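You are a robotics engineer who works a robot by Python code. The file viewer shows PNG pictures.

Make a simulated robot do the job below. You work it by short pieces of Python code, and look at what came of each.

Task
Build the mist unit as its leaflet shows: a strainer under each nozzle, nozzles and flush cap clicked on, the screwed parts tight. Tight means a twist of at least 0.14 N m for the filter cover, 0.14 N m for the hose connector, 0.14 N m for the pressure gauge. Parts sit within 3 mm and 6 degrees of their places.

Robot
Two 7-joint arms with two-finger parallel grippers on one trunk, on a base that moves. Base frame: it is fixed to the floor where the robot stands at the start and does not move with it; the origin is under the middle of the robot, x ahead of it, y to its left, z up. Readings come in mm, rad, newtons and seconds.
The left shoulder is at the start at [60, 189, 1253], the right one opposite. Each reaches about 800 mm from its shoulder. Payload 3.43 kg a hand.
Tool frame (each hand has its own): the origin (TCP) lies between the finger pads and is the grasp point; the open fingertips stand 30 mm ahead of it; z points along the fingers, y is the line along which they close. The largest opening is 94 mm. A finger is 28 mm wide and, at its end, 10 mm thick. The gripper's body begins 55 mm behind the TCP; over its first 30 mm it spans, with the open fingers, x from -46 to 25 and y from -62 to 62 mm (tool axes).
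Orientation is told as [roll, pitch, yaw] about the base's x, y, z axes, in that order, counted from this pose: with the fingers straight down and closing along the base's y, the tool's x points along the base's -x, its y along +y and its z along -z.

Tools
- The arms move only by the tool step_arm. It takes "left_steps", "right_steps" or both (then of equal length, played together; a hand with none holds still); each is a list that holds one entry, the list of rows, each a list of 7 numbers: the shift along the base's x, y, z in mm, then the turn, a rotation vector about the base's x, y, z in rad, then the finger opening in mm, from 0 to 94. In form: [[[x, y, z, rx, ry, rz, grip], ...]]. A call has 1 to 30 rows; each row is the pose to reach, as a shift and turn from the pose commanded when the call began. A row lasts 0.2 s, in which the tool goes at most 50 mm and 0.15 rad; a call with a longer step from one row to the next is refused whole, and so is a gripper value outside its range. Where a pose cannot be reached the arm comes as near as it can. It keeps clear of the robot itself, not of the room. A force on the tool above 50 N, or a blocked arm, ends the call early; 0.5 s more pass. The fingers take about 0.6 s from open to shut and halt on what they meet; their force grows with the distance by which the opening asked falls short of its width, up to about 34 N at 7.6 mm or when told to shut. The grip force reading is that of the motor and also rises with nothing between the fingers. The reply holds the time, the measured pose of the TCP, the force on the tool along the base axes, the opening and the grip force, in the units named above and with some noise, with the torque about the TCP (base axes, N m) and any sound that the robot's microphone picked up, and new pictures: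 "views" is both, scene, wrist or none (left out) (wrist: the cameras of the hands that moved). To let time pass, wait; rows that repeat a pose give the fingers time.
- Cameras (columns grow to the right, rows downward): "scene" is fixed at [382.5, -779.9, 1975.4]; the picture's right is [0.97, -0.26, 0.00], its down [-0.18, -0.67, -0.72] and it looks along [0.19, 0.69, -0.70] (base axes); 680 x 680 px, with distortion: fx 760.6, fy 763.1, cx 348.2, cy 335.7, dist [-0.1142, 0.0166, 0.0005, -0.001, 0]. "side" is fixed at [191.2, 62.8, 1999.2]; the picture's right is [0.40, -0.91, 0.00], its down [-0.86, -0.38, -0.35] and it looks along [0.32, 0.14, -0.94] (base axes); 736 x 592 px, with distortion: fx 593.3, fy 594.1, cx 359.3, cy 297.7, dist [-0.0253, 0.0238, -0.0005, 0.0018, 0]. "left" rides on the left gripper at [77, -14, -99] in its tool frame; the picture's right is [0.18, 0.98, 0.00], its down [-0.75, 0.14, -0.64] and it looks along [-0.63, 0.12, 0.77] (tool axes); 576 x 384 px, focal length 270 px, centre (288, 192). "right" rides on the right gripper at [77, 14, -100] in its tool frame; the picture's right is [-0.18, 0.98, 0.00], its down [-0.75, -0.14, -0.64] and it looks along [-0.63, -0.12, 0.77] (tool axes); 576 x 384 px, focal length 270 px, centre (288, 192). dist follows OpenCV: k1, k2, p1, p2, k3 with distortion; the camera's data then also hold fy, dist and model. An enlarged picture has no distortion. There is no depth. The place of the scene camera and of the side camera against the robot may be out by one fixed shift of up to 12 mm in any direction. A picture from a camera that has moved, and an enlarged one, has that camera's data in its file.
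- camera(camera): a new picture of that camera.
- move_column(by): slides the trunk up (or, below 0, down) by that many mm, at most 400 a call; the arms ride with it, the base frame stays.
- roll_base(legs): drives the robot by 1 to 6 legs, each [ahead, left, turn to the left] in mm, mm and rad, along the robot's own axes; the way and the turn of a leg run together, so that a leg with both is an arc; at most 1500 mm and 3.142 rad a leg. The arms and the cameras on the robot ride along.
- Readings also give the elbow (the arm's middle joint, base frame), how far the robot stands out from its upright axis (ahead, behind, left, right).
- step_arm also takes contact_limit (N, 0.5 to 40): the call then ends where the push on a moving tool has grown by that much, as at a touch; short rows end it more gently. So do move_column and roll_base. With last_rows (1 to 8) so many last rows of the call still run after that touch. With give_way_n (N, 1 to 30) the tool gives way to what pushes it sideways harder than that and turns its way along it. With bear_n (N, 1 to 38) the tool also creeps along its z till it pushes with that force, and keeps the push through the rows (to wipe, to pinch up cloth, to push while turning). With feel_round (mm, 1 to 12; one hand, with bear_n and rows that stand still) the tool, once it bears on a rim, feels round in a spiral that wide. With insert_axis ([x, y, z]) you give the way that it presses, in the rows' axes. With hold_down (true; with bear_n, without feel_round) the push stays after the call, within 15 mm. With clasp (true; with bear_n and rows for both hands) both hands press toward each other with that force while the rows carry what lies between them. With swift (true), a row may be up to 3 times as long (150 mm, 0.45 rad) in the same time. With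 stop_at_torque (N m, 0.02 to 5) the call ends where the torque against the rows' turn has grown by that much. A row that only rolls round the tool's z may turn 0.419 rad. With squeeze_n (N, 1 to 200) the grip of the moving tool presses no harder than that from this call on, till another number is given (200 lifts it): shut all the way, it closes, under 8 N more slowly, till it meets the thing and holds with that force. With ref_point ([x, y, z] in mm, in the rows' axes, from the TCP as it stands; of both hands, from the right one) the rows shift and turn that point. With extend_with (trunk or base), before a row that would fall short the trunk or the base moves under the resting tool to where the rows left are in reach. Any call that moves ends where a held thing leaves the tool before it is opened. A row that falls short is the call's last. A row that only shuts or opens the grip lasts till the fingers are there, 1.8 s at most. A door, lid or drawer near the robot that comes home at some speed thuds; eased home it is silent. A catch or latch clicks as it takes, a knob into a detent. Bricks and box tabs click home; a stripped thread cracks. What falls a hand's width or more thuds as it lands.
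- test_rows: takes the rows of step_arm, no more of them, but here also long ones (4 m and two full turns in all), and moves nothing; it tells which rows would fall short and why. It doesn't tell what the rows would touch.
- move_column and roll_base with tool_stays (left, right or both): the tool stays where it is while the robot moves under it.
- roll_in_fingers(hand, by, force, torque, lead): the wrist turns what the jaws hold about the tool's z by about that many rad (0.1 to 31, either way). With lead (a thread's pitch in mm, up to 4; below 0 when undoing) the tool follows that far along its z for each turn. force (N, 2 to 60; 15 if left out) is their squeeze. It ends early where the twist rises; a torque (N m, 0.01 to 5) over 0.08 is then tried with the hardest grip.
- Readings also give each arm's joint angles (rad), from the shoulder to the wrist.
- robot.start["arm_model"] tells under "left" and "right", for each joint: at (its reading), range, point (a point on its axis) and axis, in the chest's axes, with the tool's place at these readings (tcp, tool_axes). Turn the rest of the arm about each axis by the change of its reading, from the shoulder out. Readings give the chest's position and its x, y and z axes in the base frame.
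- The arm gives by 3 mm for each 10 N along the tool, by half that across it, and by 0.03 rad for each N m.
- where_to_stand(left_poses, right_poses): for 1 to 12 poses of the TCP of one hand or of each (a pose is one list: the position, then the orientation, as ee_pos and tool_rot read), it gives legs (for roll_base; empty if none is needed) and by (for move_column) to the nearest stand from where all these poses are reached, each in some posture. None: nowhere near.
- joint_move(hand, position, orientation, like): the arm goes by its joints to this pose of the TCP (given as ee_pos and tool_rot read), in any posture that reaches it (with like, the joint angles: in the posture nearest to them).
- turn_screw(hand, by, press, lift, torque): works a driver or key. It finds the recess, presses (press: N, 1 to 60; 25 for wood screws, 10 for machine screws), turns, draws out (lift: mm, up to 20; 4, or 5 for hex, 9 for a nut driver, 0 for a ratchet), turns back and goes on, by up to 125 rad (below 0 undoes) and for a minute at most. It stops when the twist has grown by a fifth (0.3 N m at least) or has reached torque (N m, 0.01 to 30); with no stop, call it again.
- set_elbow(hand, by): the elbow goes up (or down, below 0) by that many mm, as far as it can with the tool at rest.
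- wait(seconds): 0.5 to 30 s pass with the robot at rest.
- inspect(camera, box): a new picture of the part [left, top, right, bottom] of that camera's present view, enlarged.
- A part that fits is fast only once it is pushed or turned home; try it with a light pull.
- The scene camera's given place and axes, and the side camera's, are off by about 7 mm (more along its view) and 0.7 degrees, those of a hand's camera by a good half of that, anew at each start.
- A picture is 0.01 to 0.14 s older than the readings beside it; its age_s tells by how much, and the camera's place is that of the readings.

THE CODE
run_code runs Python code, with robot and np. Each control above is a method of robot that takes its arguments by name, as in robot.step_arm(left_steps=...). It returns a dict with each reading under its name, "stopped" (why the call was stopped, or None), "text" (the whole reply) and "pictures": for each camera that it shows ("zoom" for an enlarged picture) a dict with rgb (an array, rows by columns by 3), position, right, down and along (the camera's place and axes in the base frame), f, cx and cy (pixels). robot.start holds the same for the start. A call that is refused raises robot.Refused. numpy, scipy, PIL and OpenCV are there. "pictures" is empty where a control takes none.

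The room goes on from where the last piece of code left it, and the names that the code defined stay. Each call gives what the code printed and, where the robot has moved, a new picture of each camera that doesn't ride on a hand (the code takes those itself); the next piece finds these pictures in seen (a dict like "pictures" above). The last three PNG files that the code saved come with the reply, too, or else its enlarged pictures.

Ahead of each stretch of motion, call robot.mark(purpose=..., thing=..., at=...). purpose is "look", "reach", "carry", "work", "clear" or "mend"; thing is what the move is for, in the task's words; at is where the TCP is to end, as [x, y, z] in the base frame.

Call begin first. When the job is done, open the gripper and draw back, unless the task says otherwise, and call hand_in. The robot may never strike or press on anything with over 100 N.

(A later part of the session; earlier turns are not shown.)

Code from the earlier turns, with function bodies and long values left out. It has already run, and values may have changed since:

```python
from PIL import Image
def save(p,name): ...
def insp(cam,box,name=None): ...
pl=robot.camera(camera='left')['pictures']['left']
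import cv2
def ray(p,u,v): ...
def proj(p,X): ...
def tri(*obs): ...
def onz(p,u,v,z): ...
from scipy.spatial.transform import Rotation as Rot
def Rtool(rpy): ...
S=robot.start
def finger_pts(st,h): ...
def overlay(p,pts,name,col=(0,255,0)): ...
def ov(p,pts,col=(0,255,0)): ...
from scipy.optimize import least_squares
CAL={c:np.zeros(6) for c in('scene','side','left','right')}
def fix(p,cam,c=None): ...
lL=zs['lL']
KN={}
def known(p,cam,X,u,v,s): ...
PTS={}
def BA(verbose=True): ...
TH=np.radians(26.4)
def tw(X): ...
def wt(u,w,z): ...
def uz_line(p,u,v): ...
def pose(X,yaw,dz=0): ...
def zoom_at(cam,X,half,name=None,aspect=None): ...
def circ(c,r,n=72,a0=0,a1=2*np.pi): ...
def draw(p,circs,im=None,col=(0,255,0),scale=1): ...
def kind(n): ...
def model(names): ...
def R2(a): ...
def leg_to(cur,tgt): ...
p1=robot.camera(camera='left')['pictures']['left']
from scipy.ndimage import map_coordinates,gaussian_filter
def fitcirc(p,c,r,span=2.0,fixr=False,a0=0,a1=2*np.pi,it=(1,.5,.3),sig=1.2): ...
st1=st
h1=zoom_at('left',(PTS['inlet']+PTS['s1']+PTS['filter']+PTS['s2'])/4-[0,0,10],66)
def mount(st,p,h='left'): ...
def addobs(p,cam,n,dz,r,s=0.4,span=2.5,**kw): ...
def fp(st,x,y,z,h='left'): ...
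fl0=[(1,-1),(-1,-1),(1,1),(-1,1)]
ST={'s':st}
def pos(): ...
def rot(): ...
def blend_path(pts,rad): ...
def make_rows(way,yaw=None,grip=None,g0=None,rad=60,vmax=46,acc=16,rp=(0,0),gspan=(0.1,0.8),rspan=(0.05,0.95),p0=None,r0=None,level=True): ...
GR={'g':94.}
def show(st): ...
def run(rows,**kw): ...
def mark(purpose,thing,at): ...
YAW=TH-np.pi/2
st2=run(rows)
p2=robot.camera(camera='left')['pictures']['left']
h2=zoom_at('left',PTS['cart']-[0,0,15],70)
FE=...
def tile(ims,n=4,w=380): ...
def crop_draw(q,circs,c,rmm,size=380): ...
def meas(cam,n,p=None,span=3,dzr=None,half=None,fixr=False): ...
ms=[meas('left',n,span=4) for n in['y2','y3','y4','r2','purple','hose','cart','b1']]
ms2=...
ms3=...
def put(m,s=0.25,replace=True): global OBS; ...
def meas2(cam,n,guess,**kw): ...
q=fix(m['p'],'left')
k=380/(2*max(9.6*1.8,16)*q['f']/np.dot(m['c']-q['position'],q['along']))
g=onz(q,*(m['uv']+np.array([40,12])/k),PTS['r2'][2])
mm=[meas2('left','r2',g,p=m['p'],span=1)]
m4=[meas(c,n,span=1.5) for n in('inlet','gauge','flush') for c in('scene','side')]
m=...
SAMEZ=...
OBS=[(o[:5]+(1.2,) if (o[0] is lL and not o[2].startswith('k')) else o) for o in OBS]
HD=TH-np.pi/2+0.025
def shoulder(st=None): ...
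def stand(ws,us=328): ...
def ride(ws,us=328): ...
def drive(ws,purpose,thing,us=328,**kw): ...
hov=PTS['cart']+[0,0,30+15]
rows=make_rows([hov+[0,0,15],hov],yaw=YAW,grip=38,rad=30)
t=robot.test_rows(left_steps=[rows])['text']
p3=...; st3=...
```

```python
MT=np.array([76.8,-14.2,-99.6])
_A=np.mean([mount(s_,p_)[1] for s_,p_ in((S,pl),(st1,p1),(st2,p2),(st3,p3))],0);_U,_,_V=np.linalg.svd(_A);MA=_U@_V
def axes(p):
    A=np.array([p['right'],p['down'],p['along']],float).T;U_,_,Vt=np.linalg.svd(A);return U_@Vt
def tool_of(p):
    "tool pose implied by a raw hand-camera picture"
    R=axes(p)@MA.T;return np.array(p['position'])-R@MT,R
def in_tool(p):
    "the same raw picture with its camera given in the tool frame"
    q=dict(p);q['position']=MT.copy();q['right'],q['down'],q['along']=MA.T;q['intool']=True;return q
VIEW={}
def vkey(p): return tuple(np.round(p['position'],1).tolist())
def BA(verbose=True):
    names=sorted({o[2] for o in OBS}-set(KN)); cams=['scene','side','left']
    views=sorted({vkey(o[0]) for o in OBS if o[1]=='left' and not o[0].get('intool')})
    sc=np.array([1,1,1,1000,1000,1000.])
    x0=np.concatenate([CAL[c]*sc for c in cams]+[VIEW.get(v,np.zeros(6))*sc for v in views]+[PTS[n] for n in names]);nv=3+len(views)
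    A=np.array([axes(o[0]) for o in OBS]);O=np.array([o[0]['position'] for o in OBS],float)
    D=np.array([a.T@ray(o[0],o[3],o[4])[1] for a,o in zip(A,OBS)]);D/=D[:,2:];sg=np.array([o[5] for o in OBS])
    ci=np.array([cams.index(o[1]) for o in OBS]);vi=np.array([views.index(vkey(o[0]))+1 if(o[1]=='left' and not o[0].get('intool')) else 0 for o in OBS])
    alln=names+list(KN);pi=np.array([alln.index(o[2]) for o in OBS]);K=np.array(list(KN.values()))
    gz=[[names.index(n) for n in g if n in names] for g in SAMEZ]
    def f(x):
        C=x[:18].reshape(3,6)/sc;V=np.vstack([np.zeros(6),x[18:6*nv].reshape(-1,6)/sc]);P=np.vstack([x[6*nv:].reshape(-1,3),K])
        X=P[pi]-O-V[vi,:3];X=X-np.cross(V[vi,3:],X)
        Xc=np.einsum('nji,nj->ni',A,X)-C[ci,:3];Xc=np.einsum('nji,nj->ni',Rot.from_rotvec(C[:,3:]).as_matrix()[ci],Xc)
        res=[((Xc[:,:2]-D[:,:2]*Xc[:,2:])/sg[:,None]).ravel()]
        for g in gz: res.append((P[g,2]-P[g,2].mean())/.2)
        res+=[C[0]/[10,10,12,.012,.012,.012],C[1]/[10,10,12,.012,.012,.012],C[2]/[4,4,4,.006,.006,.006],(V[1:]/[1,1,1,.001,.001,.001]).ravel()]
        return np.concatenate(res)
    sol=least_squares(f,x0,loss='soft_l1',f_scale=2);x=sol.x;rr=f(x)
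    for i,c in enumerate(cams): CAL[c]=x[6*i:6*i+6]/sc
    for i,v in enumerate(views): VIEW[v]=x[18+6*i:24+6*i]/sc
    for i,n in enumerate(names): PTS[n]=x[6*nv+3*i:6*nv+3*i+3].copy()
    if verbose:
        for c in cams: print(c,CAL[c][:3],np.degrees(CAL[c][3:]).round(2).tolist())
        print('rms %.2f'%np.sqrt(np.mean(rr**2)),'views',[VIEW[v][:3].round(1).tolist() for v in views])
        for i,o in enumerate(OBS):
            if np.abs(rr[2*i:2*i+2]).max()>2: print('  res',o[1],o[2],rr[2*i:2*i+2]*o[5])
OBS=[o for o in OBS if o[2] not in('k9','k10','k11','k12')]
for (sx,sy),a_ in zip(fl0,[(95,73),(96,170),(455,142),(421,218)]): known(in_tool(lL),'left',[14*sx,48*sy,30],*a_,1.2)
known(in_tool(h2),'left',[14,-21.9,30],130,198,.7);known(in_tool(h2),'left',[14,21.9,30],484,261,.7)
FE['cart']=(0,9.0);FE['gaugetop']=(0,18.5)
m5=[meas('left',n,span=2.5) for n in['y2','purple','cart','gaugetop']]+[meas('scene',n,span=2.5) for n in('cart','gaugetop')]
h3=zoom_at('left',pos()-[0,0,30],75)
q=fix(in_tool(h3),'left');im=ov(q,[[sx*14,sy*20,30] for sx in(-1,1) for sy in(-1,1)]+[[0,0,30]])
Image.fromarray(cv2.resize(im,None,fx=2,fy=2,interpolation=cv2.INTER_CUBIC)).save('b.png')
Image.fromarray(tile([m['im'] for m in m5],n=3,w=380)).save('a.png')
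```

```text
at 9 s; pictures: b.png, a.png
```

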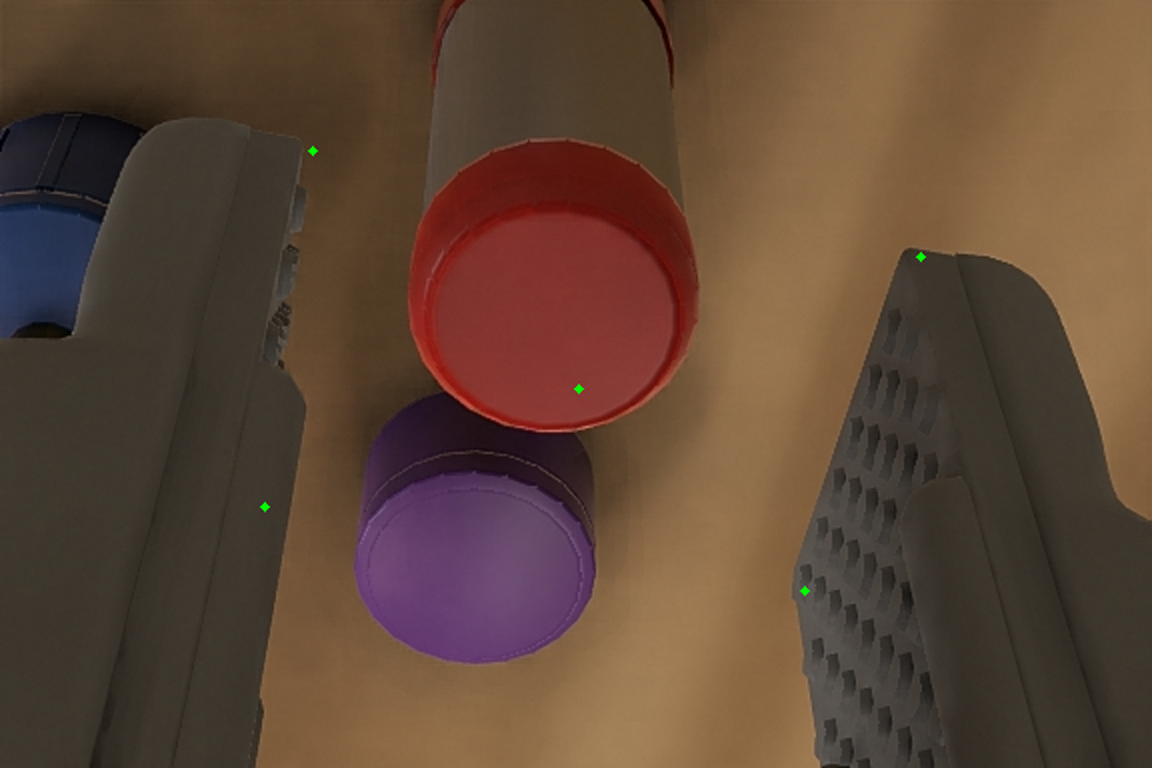

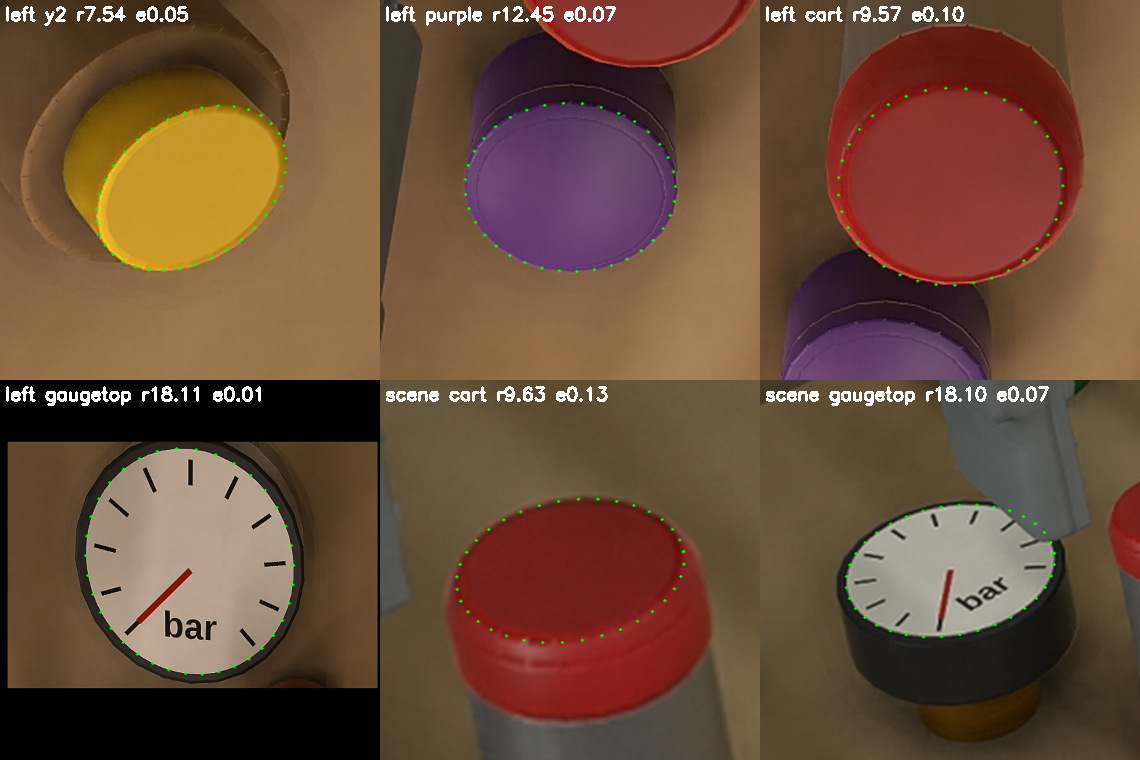

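```python
OBS=[o for o in OBS if not(o[2] in('cart','gaugetop') and o[1]=='left')]
for m in m5: put(m,.25)
for (sx,sy),a_ in zip([(1,-1),(1,1),(-1,1)],[(303/2,137/2),(906/2,247/2),(791/2,585/2)]): known(in_tool(h3),'left',[14*sx,20.05*sy,30],*a_,.5)
BA()
def tcp():
    "TCP from the reading and the camera's place together"
    p=robot.camera(camera='left')['pictures']['left'];P,R=tool_of(p);return (P+pos())/2
def offs(m,z=None):
    "world-axes offset from the TCP to a measured feature, free of the position noise"
    P,R=tool_of(m['p']);q=fix(m['p'],'left');z=PTS[m['n']][2] if z is None else z
    dzz=z-tcp()[2];X=onz(q,*m['uv'],P[2]+dzz);return X-P
print('cart',PTS['cart'],'tcp',tcp(),'offset',offs(m5[2]),PTS['cart']-tcp())
for n in['filter','cover','hose','inlet','y1','s1']: print(n,PTS[n])
```

```text
scene [ -0.3  -3.2 -15.5] [0.06, -1.48, -0.14]
side [2.4 1.5 1.9] [-0.06, -0.48, -0.2]
left [-2.3 -2.5  7.1] [-0.24, 0.08, -0.37]
rms 0.45 views [[0.6, 0.3, 0.1], [-0.5, -0.1, -0.9], [-0.3, -0.7, 0.0], [0.1, 0.3, -0.0]]
  res scene r3 [-0.6 -1.8]
cart [357.9 647.3 860. ] tcp [357.3 650.8 903.6] offset [  1.3  -3.8 -43.6] [  0.6  -3.4 -43.6]
filter [650.1  36.5 851.8]
cover [443.  487.5 860.4]
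hose [332.9 523.6 846.9]
inlet [625.6 107.  851.6]
y1 [402.8 765.3 833.4]
s1 [691.6 135.7 859.6]
at 9 s; pictures: none, as the robot has not moved
```

```python
def grasp(d,thing,squeeze,rad=20,side_first=True,vmax=22,acc=9):
    p0=pos();d=np.array(d,float);mark('reach',thing,p0+d)
    way=[p0+[d[0],d[1],d[2]*.4],p0+d]
    rows=make_rows(way,rad=rad,vmax=vmax,acc=acc)
    rows.append(rows[-1][:6]+[0.])
    return run(rows,squeeze_n=squeeze)
st=grasp([1.0,-3.6,-31.6],'filter element',15)
h4=zoom_at('left',pos()-[0,0,35],110,'a.png')
zoom_at('scene',pos()-[0,0,35],40,'b.png');
```

```text
t 11.3 pos [356.  646.7 872.6] rot [0.001, -0.008, -1.108] F [-0.2, 0.0, 0.7] T [-0.01, -0.02, 0.03] w 20.9 gf 8.6 STOP: None
   | left joints allow a turn about the tool's z of: [0.698, -5.236]
at 11 s; pictures: scene, side, a.png, b.png
```

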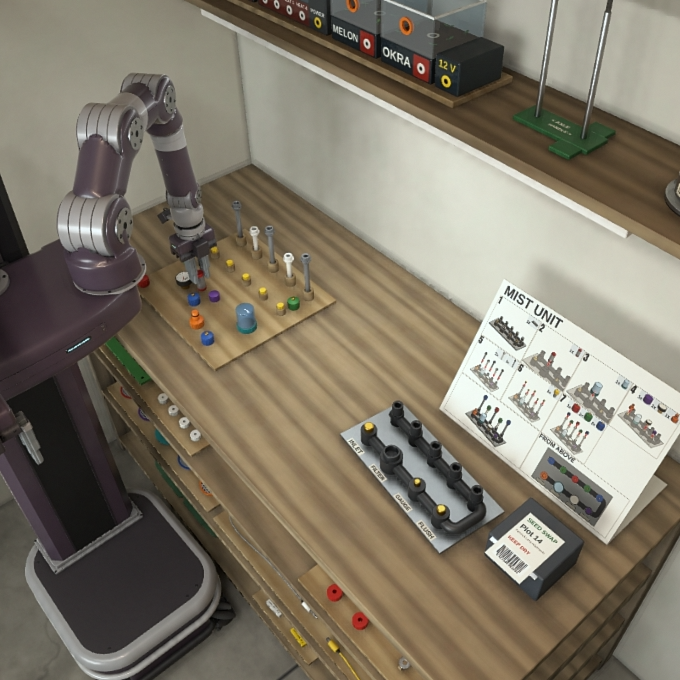

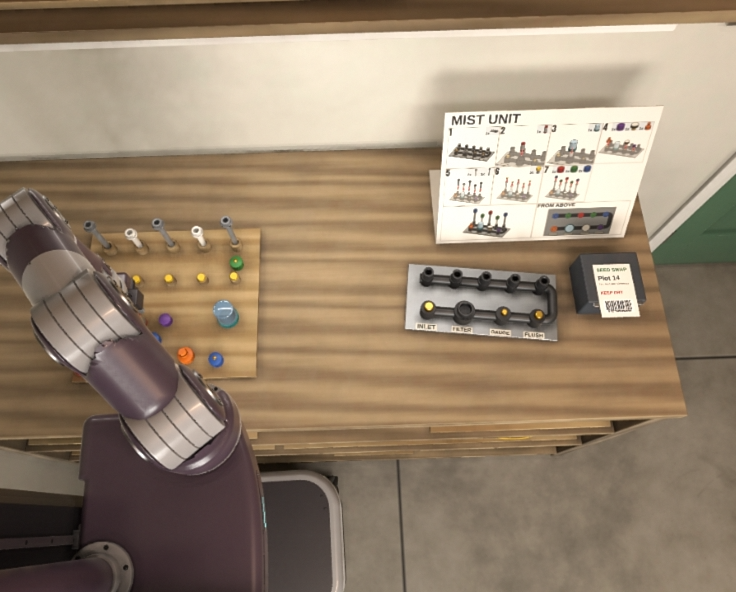

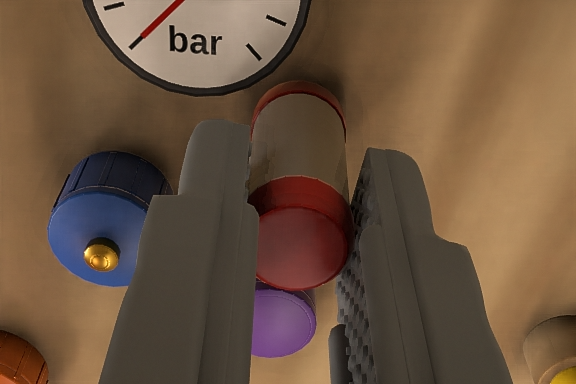

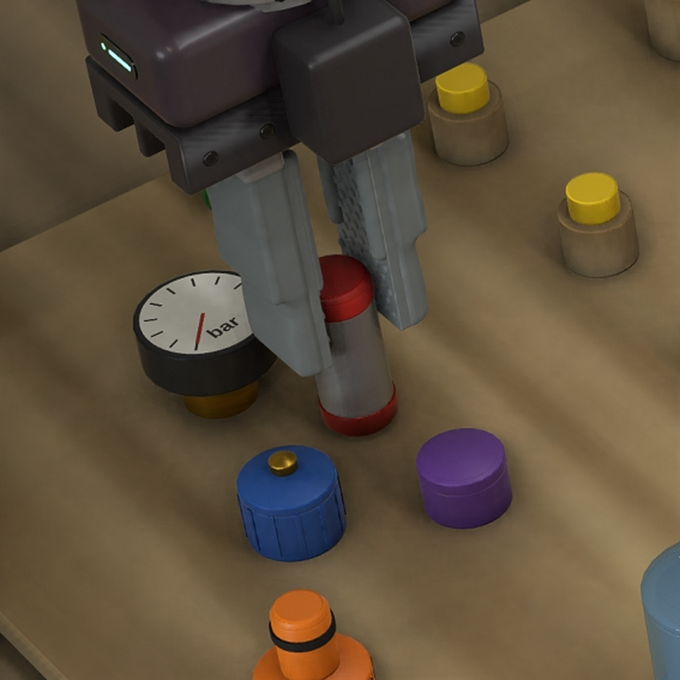

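```python
GR['rp']=np.array([0.004,-0.006])
def go(way,purpose,thing,yaw=None,grip=None,rp=(0,0),test=True,kw={},**mk):
    r0=np.r_[GR['rp'],rot()[2]]
    rows=make_rows(way,yaw=yaw,grip=grip,r0=r0,rp=rp,**mk)
    if test:
        t=robot.test_rows(left_steps=[rows])['text']
        if not t.startswith('every row'): print('NOT RUN:',t);return None
    mark(purpose,thing,way[-1]);st=run(rows,**kw);GR['rp']=np.array(rp,float);return st
def grasp(d,thing,squeeze,rad=20,vmax=22,acc=9,drp=(0,0)):
    p0=pos();d=np.array(d,float);mark('reach',thing,p0+d)
    r0=np.r_[GR['rp'],rot()[2]];rp=GR['rp']+drp
    rows=make_rows([p0+[d[0],d[1],d[2]*.4],p0+d],rad=rad,vmax=vmax,acc=acc,r0=r0,rp=rp);GR['rp']=rp
    rows.append(rows[-1][:6]+[0.])
    return run(rows,squeeze_n=squeeze)
def carry_way(dst,zt,zt2=None):
    p0=pos();return [np.r_[p0[:2],zt],np.r_[dst[:2],zt if zt2 is None else zt2],np.array(dst,float)]
dst=PTS['filter']+[0,0,8+64]
st=go(carry_way(dst,975),'carry','filter element',yaw=YAW,rad=[65,45])
print(dst,st['left_joint angles'])
h5=zoom_at('left',pos()-[0,0,55],100)
Image.fromarray(draw(fix(h5,'left'),model(['filter','inlet']),scale=2)).save('a.png')
c5=zoom_at('scene',pos()-[0,0,55],40,'b.png');s5=zoom_at('side',pos()-[0,0,55],45,'c.png')
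```

```text
t 16.4 pos [650.6  35.5 923.2] rot [-0.002, 0.002, -1.114] F [-0.7, -0.4, 0.4] T [-0.02, -0.01, 0.01] w 21.0 gf 12.8 STOP: None
   | left joints allow a turn about the tool's z of: [2.443, -3.491]
[650.1  36.5 923.8] [0.504, 1.241, 0.187, 0.911, 0.0, 0.805, -0.531]
at 16 s; pictures: scene, side, a.png, b.png, c.png
```

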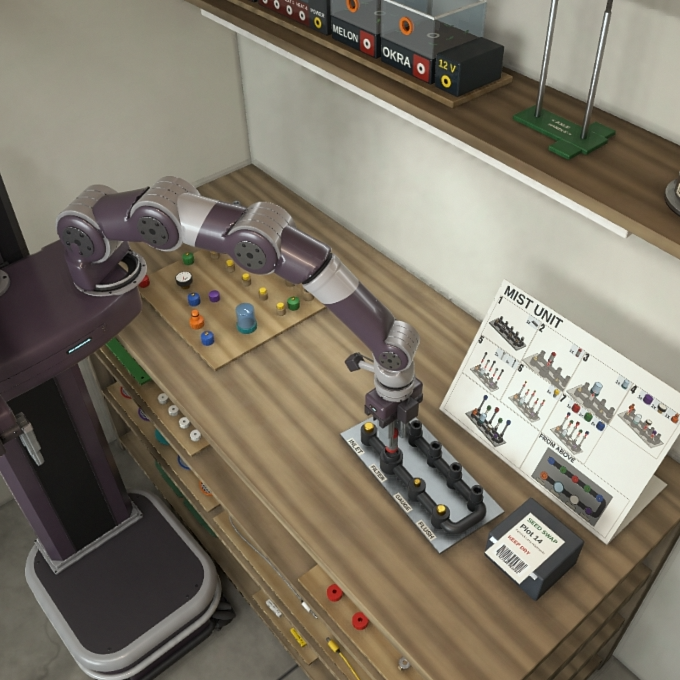

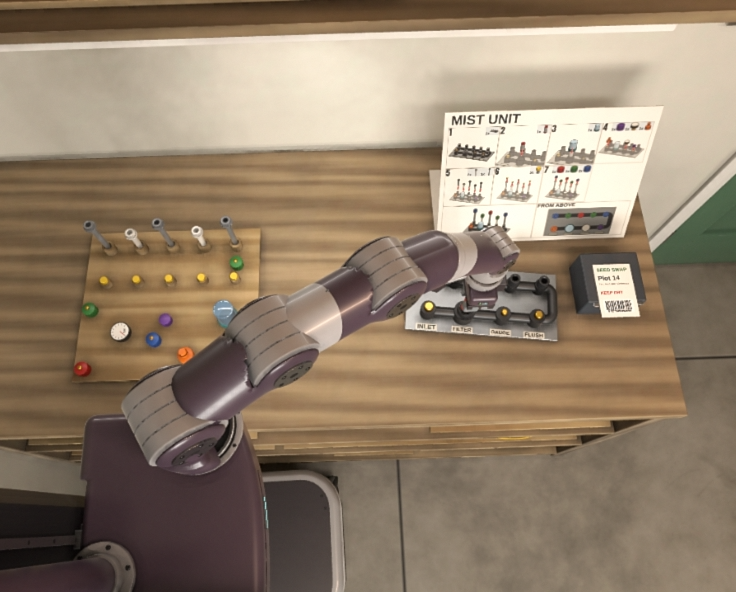

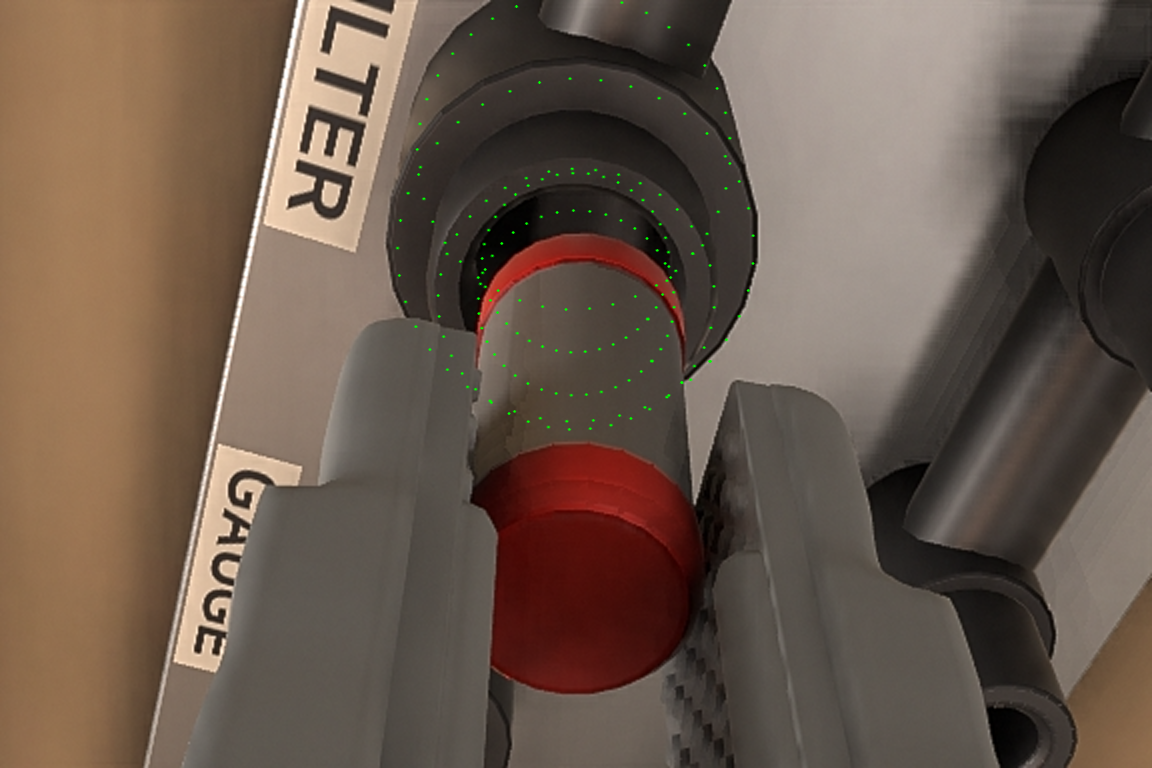

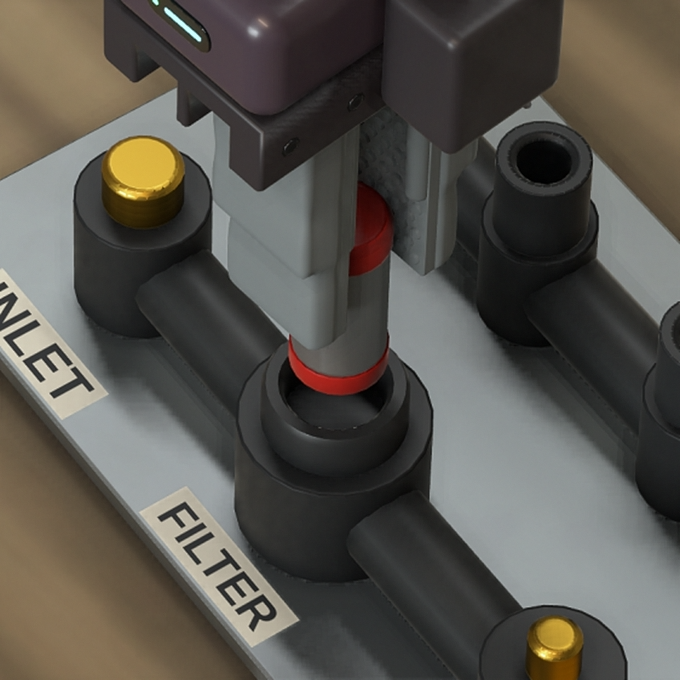

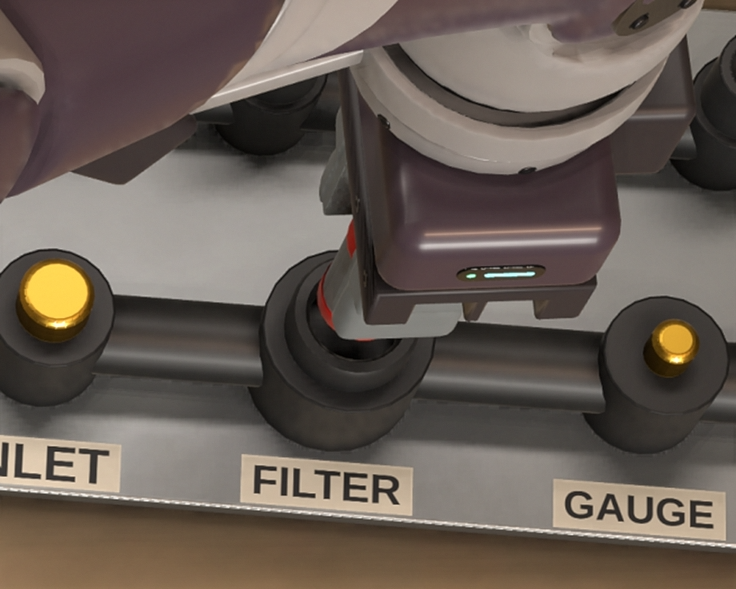

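```python
def near_arc(q,c,half=1.2,far=False):
    d=q['position']-c;a=np.arctan2(d[1],d[0])+(np.pi if far else 0);return dict(a0=a-half,a1=a+half)
def arcfit(q,c,r,half=1.2,span=2.5,fixr=True,far=False):
    c=np.array(c,float);cc,rr,e=fitcirc(q,c,r,span=span,fixr=fixr,**near_arc(q,c,half,far))
    im=crop_draw(q,[(cc,rr)],cc,max(r*1.8,16));cv2.putText(im,'r%.2f e%.2f'%(rr,e),(5,20),0,.6,(255,255,255),2)
    return cc,rr,im
qh=fix(h5,'left');qc=fix(c5,'scene');ims=[]
cn,rn,im=arcfit(qh,PTS['filter']-[0,0,.5],15.5,half=1.7);ims.append(im);print('neck in hand cam',cn-PTS['filter'],rn)
qh2=dict(qh);qh2['position']=qh['position']-np.r_[(cn-PTS['filter'])[:2],0]
g=np.r_[pos()[:2],pos()[2]-64+7]
a_,ra,im=arcfit(qh2,g,10.7,half=1.1);ims.append(im)
b_,rb,im=arcfit(qc,g,10.7,half=1.1);ims.append(im)
X,e=tri((qh2,*proj(qh2,a_)),(qc,*proj(qc,b_)));print(a_,b_,X,e,'to go',PTS['filter']-X)
Image.fromarray(tile(ims,n=3)).save('a.png')
```

```text
neck in hand cam [ 2.8  0.5 -0.5] 15.5
[647.1  36.7 866.2] [649.2  32.6 866.2] [649.2  35.2 862.4] [0.9 0.9] to go [  0.9   1.3 -10.6]
at 16 s; pictures: a.png
```

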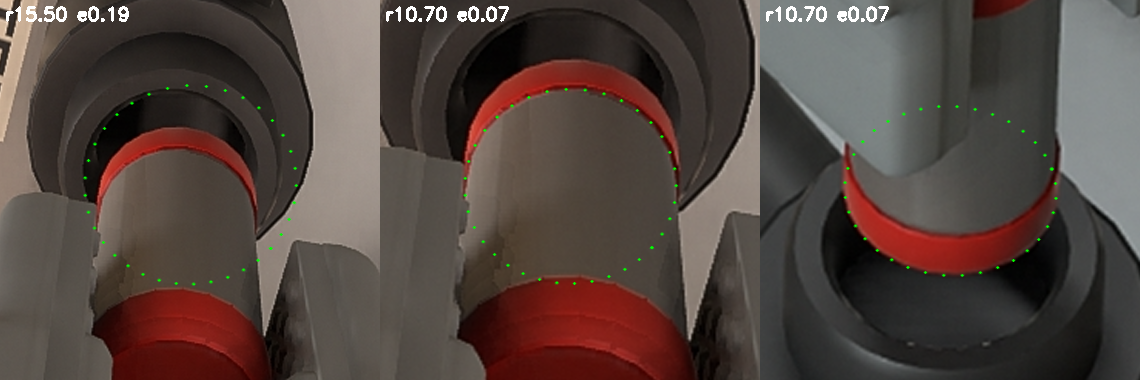

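```python
from scipy.optimize import minimize
def gimg(q,sig):
    im=gaussian_filter(np.sqrt(np.asarray(q['rgb'],float)+5),(sig,sig,0))
    gy,gx=np.gradient(im,axis=(0,1));return gx,gy
def rings(q,c,spec):
    "spec rows: (dz,r,half-angle of the arc facing the camera; negative = far arc)"
    P=[];T=[]
    for dz,r,h in spec:
        d=q['position']-c;a=np.arctan2(d[1],d[0])+(np.pi if h<0 else 0);t=a+np.linspace(-abs(h),abs(h),int(10+abs(h)*14))
        P.append(np.c_[r*np.cos(t),r*np.sin(t),0*t+dz]);T.append(np.c_[-np.sin(t),np.cos(t),0*t])
    return np.vstack(P),np.vstack(T)
def tfit(views,c,span=3,freez=False,zspan=3,step=.5):
    "views: list of (corrected picture, spec)"
    c=np.array(c,float);pre=[]
    for q,spec in views:
        P,T=rings(q,c,spec);uv=proj(q,c+P);t=proj(q,c+P+.1*T)-uv;t/=np.linalg.norm(t,axis=1)[:,None]
        pxmm=q['f']/np.dot(c-q['position'],q['along'])
        pre.append((q,P,np.c_[-t[:,1],t[:,0]],[gimg(q,max(1,s*pxmm)) for s in(.35,.15)]))
    def sc(x,l):
        s=0
        for q,P,n,G in pre:
            uv=proj(q,c+x+P);co=[uv[:,1],uv[:,0]];gx,gy=G[l]
            v=np.stack([map_coordinates(gx[...,k],co,order=1)*n[:,0]+map_coordinates(gy[...,k],co,order=1)*n[:,1] for k in range(3)])
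            s+=np.sqrt(np.linalg.norm(v,axis=0)+1e-3).mean()
        return s
    g=np.arange(-span,span+.01,step);gz=np.arange(-zspan,zspan+.01,step*1.5) if freez else[0]
    x=max((np.array([a,b,z]) for a in g for b in g for z in gz),key=lambda x:sc(x,0))
    k=3 if freez else 2
    for l in(0,1):
        r=minimize(lambda y:-sc(np.r_[y,np.zeros(3-k)],l),x[:k],method='Nelder-Mead',options=dict(initial_simplex=x[:k]+np.vstack([np.zeros(k),np.eye(k)*.25]),xatol=.02,fatol=1e-6));x=np.r_[r.x,np.zeros(3-k)]
    ims=[]
    for (q,P,n,G),(_,spec) in zip(pre,views):
        cc=c+x+[0,0,np.mean([s[0] for s in spec])];rm=max(max(s[1] for s in spec)*1.4+.3*np.ptp([s[0] for s in spec]),15);size=380
        hp=rm*q['f']/np.dot(cc-q['position'],q['along']);u,v=proj(q,cc);kk=size/(2*hp);Mx=np.array([[kk,0,size/2-kk*u],[0,kk,size/2-kk*v]])
        im=cv2.warpAffine(np.asarray(q['rgb']).astype('uint8'),Mx,(size,size),flags=cv2.INTER_CUBIC)
        im=(255*(im/255.)**.75).astype('uint8')
        for a in proj(q,c+x+P)[::2]:
            xx,yy=Mx@np.r_[a,1];cv2.circle(im,(int(xx*16),int(yy*16)),14,(0,255,0),-1,cv2.LINE_AA,4)
        ims.append(im)
    return c+x,ims
def shifted(q,d):
    q=dict(q);q['position']=q['position']-np.r_[d[:2],0 if len(d)<3 else d[2]];return q
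FILT=[(0,12.7,1.4),(-.5,15.5,1.6),(-12,15.5,1.0),(-12,21,1.7)]
cn,i1=tfit([(qh,FILT)],PTS['filter']);print('seat in hand cam',cn-PTS['filter'])
cs,i2=tfit([(qc,FILT)],PTS['filter']);print('seat in scene',cs-PTS['filter'])
CB=[(0,10.9,1.2),(-5.5,10.9,1.1)]
X,i3=tfit([(shifted(qh,cn-PTS['filter']),CB),(shifted(qc,cs-PTS['filter']),CB)],g,freez=True);print(X,'to go',PTS['filter']-X)
Image.fromarray(tile(i1+i2+i3,n=4)).save('a.png')
```

```text
seat in hand cam [-1.1  0.8  0. ]
seat in scene [0.  0.1 0. ]
[650.6  36.8 866.5] to go [ -0.5  -0.3 -14.6]
at 16 s; pictures: a.png
```

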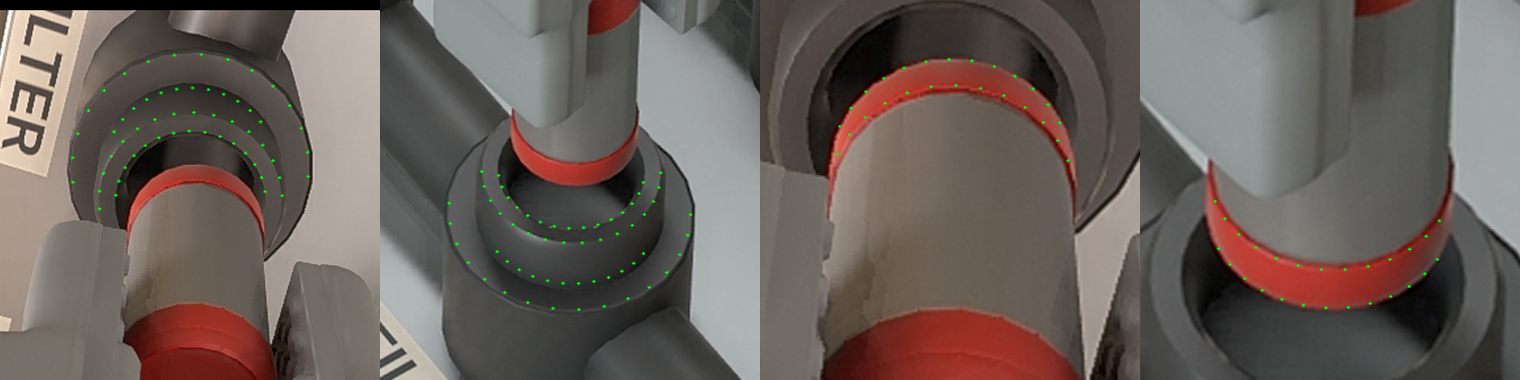

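```python
def lower(dxy,dz,thing,limit,step=4.5,purpose='carry',expect=None,**kw):
    n=int(np.ceil(abs(dz)/step));p0=pos();mark(purpose,thing,p0+[dxy[0],dxy[1],dz if expect is None else expect])
    rows=[[float(dxy[0]),float(dxy[1]),float(dz*(i+1)/n),0,0,0,GR['g']] for i in range(n)]
    st=run(rows,contact_limit=limit,**kw);print('   moved',pos()-p0);return st
st=lower([-.5,-.3],-23,'filter element',5,expect=-19.5)
c6=zoom_at('scene',PTS['filter']+[0,0,15],40,'a.png');h6=zoom_at('left',pos()-[0,0,45],100,'b.png')
```

```text
t 18.4 pos [651.3  35.9 902.4] rot [-0.002, 0.002, -1.114] F [-0.4, -0.7, 1.1] T [0.01, -0.01, 0.0] w 20.9 gf 13.2 STOP: stopped in row 6 (left hand): the force on the tool changed by as much as was asked; the commanded pose now lies on the row's line, as far along as the tool got
   | left joints allow a turn about the tool's z of: [2.443, -3.491] | stopped in row 6 (left hand): the force on the tool changed by as much as was asked; the commanded pose now lies on the row's line, as far along as the tool got
   moved [  0.7   0.4 -20.8]
at 18 s; pictures: scene, side, a.png, b.png
```

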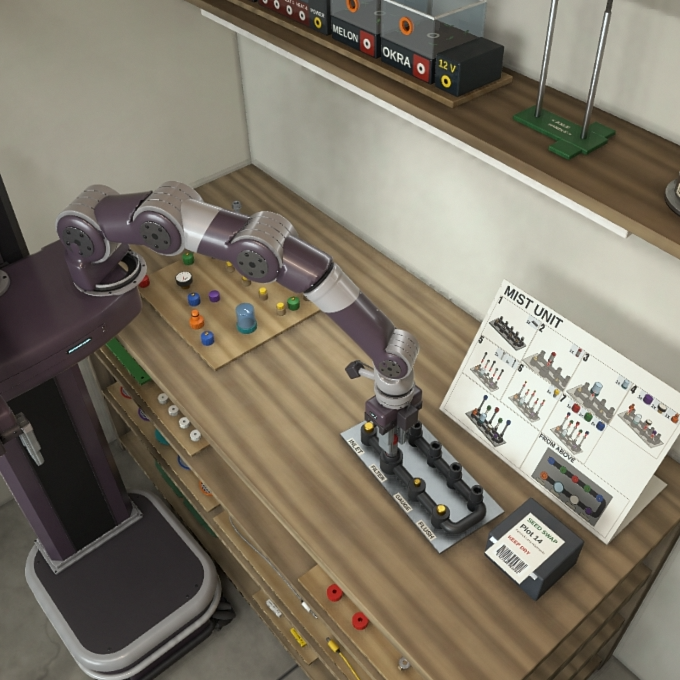

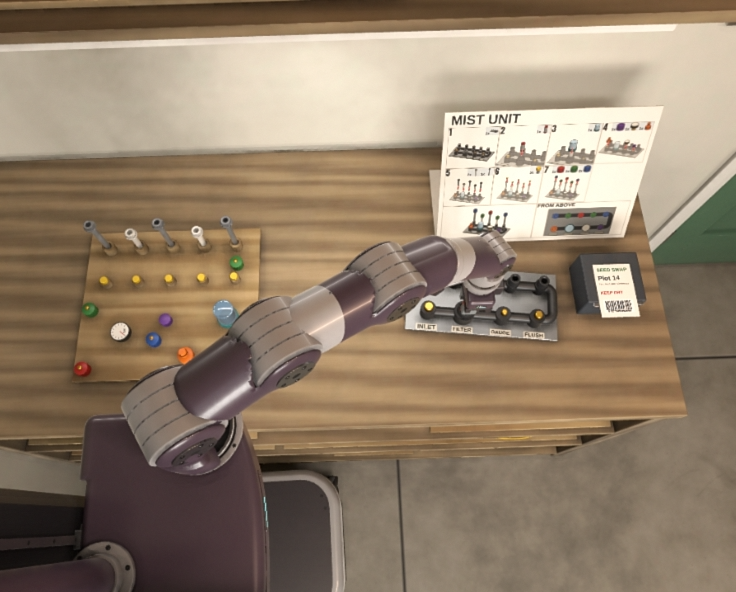

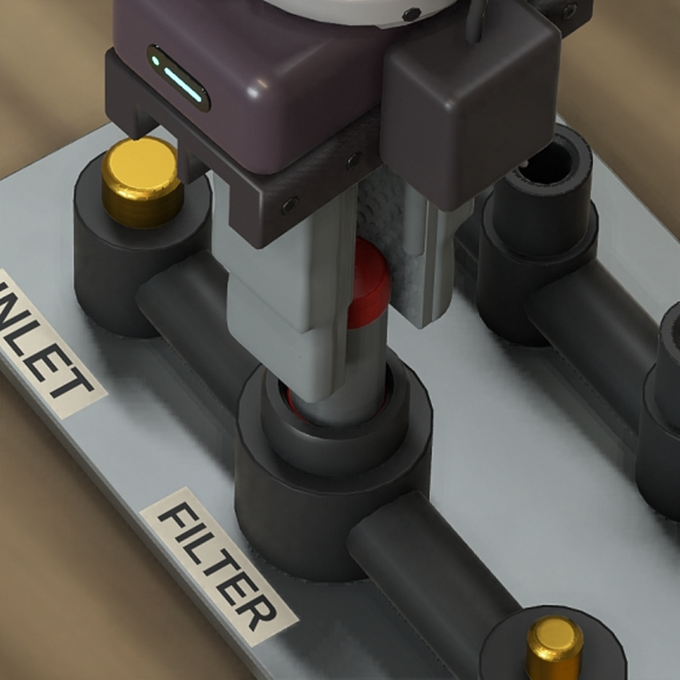

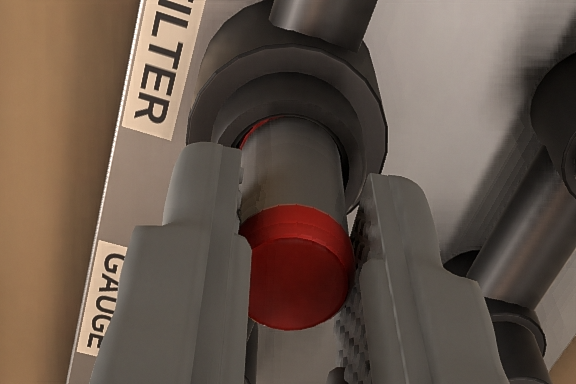

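```python
def release(w,thing,at=None):
    mark('clear',thing,pos());return run([[0,0,0,0,0,0,float(w)]])
def leave_to(hov,w_rel,thing_from,thing_to,zt,grip,yaw=None,rad=(50,60),zt2=None):
    "open, rise straight, and go on to hover over the next thing, in one call"
    p0=pos();way=carry_way(hov,zt,zt2);r0=np.r_[GR['rp'],rot()[2]]
    rows=make_rows(way,yaw=yaw,grip=grip,g0=w_rel,r0=r0,rad=list(rad),gspan=(.25,.8),rspan=(.15,.9))
    rows=[[0,0,0,0,0,0,float(w_rel)]]+rows
    t=robot.test_rows(left_steps=[rows])['text']
    if not t.startswith('every row'): print('NOT RUN:',t);return None
    mark('reach',thing_to,hov);st=run(rows);GR['rp']=np.zeros(2);return st
COV=[(-41,23,1.5),(-51.5,23,1.4),(-1,20.3,-1.5)]
zc=zoom_at('scene',PTS['cover']-[0,0,25],40);X,ims=tfit([(fix(zc,'scene'),COV)],PTS['cover'],span=2);print(X-PTS['cover'])
hov=PTS['cover']+[0,0,30+12]
st=leave_to(hov,36,'filter element','filter cover',975,60,yaw=YAW)
h7=zoom_at('left',PTS['cover']-[0,0,25],100);zc=zoom_at('scene',PTS['cover']-[0,0,25],40)
X,i2=tfit([(fix(h7,'left'),COV)],PTS['cover'],span=3);print(X-PTS['cover'],X-tool_of(h7)[0],PTS['cover']-tcp())
Image.fromarray(tile(ims+i2,n=2,w=500)).save('a.png');save(h7,'b.png')
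zoom_at('scene',PTS['filter']+[0,0,15],40,'c.png');
```

```text
[-0.6 -0.8  0. ]
t 23.3 pos [441.9 488.9 904. ] rot [-0.004, 0.0, -1.108] F [0.7, -0.5, 0.1] T [0.04, 0.0, -0.03] w 60.1 gf 0.0 STOP: None
   | left joints allow a turn about the tool's z of: [4.014, -6.283]
[ 1.2 -3.2  0. ] [  2.4  -4.3 -42.5] [  1.1  -1.2 -43.1]
at 23 s; pictures: scene, side, a.png, b.png, c.png
```

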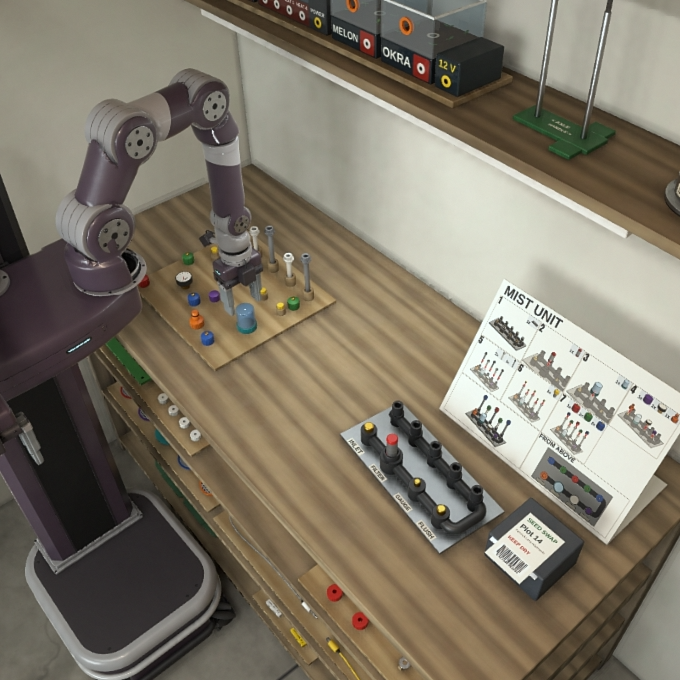

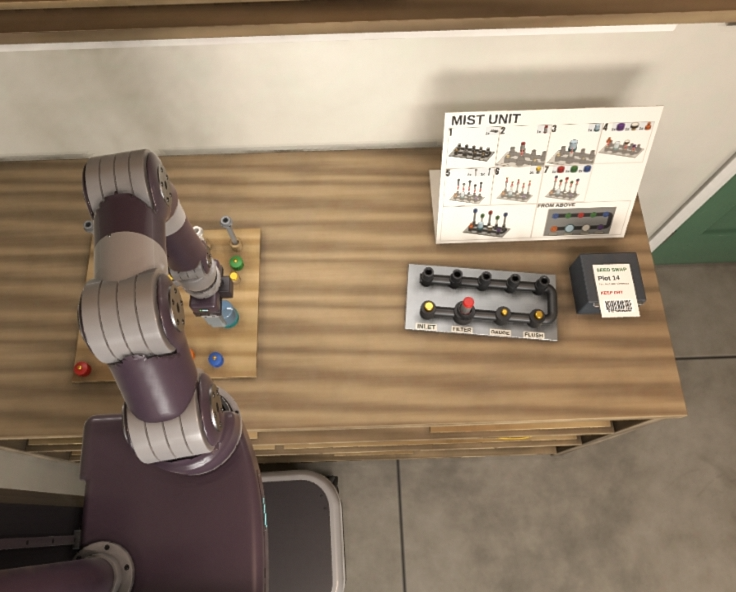

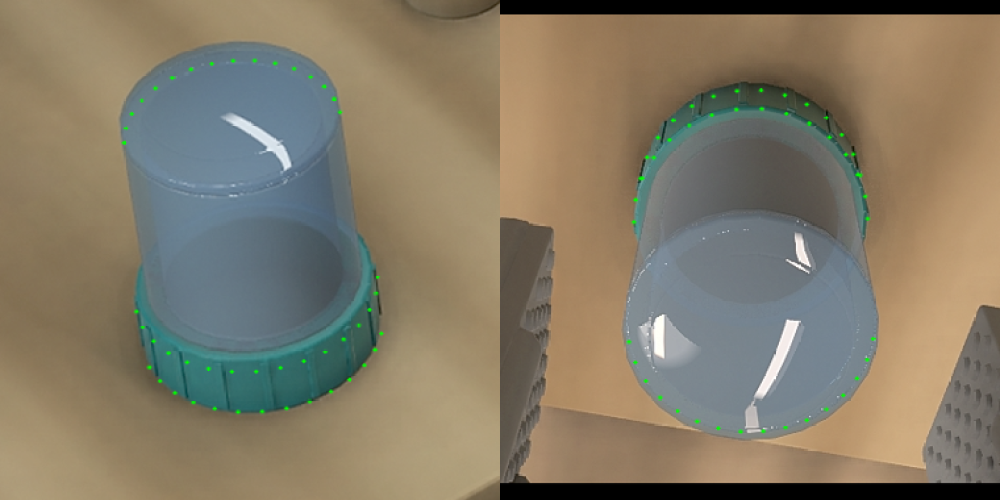

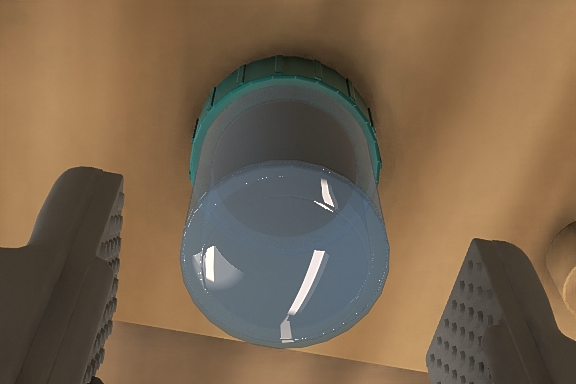

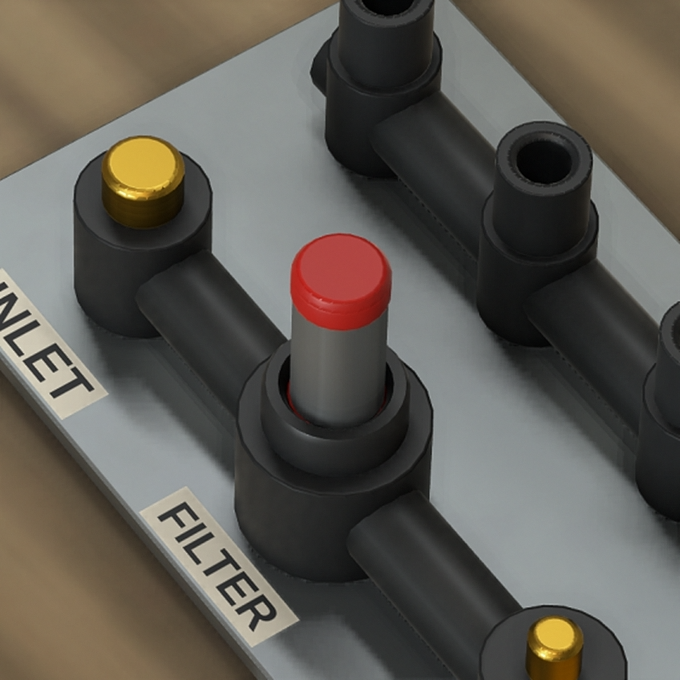

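```python
qh=fix(h7,'left');qc=fix(zc,'scene');ims=[]
def ringfit(views,c,rs,h,**kw):
    out=[]
    for r in rs:
        X,im=tfit([(q,[(0,r,h)]) for q in views],c,**kw);out.append((r,X,im))
    return out
for nm,c,r,h in[('top',PTS['cover']+[0,0,1],20.4,3.1),('ringtop',PTS['cover']+[0,0,-38],22.3,1.3),('bottom',PTS['cover']+[0,0,-51],22.3,1.3)]:
    X,im=tfit([(qh,[(0,r,h)]),(qc,[(0,r,h)])],c,span=2,freez=True,zspan=2.25);print(nm,X);ims+=im
my=[meas('left',n,span=2) for n in['y4','y5']];print([(m['c']-PTS[m['n']],m['r']) for m in my])
Image.fromarray(tile(ims+[m['im'] for m in my],n=4)).save('a.png');print(tcp(),tool_of(h7)[0])
```

```text
top [442.4 486.3 864.3]
ringtop [442.8 485.5 823.2]
bottom [442.5 485.8 808.9]
[(array([ 1. , -0.7,  0. ]), np.float64(7.454779116283943)), (array([ 1. , -0.9,  0. ]), np.float64(7.5098676614801505))]
[441.9 488.7 903.5] [441.8 488.6 902.9]
at 23 s; pictures: a.png
```

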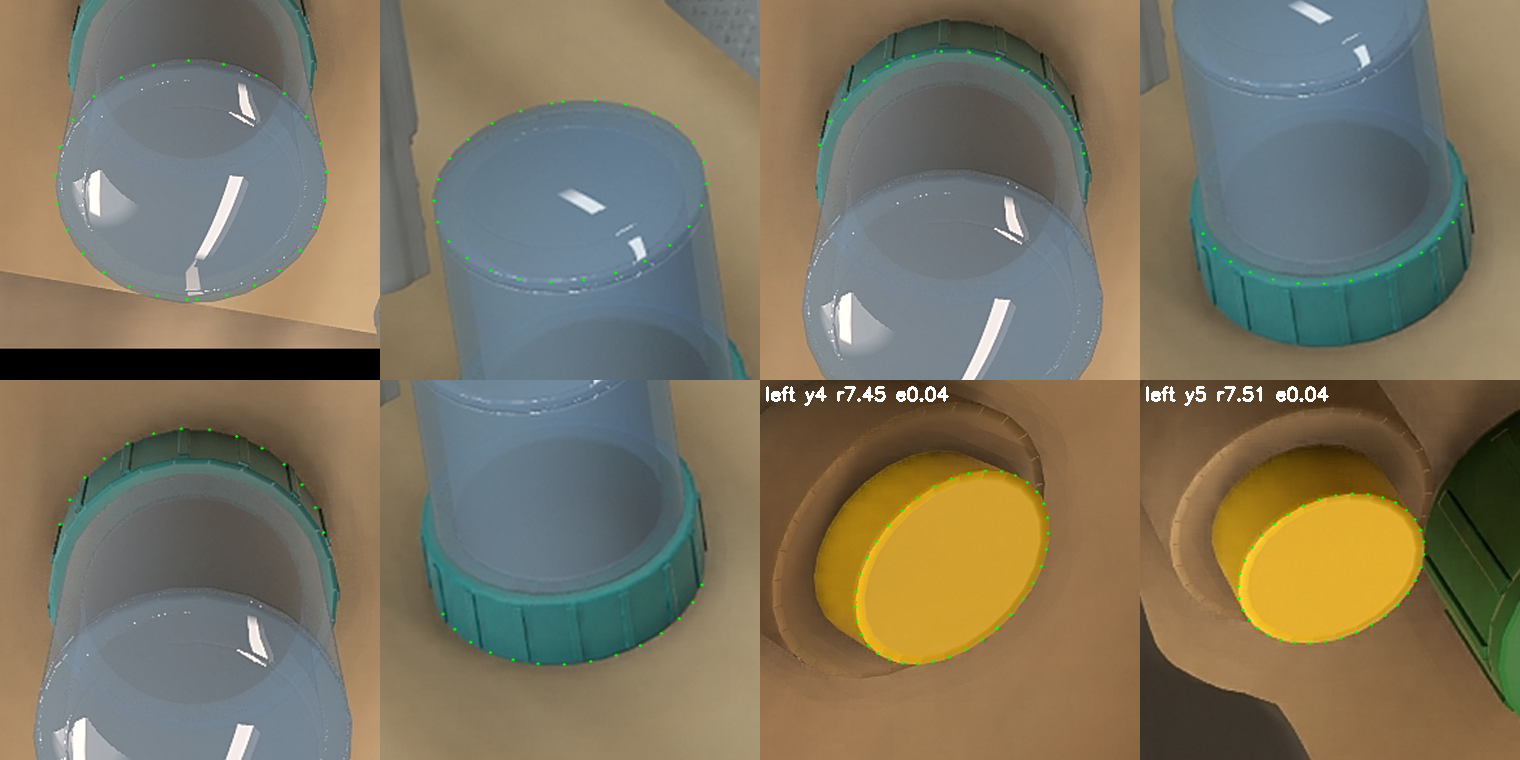

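```python
for m in my: put(m,.25)
st=grasp([0.9,-2.7,-46.5],'filter cover',20)
zg=tcp()[2];print('grip z',zg)
assert 36<st['left_gripper_width']<44
HB=zg-808.7
dst=np.r_[PTS['filter'][:2],892+8+HB]
st=go(carry_way(dst,980),'carry','filter cover',yaw=YAW,rad=[80,30]);print(dst)
h8=zoom_at('left',pos()-[0,0,60],120,'a.png');c8=zoom_at('scene',pos()-[0,0,55],45,'b.png');s8=zoom_at('side',pos()-[0,0,55],45,'c.png')
```

```text
t 25.8 pos [443.5 486.  858.7] rot [-0.003, 0.004, -1.108] F [1.4, 0.0, 2.8] T [-0.05, -0.08, 0.02] w 40.2 gf 19.7 STOP: None
   | left joints allow a turn about the tool's z of: [4.014, -6.283]
grip z 858.086812591995
t 30.1 pos [649.1  36.2 946.4] rot [-0.004, 0.0, -1.11] F [-0.4, 1.0, -0.1] T [0.02, 0.03, 0.01] w 40.2 gf 19.9 STOP: None
   | left joints allow a turn about the tool's z of: [2.443, -3.491]
[650.1  36.5 949.4]
at 30 s; pictures: scene, side, a.png, b.png, c.png
```

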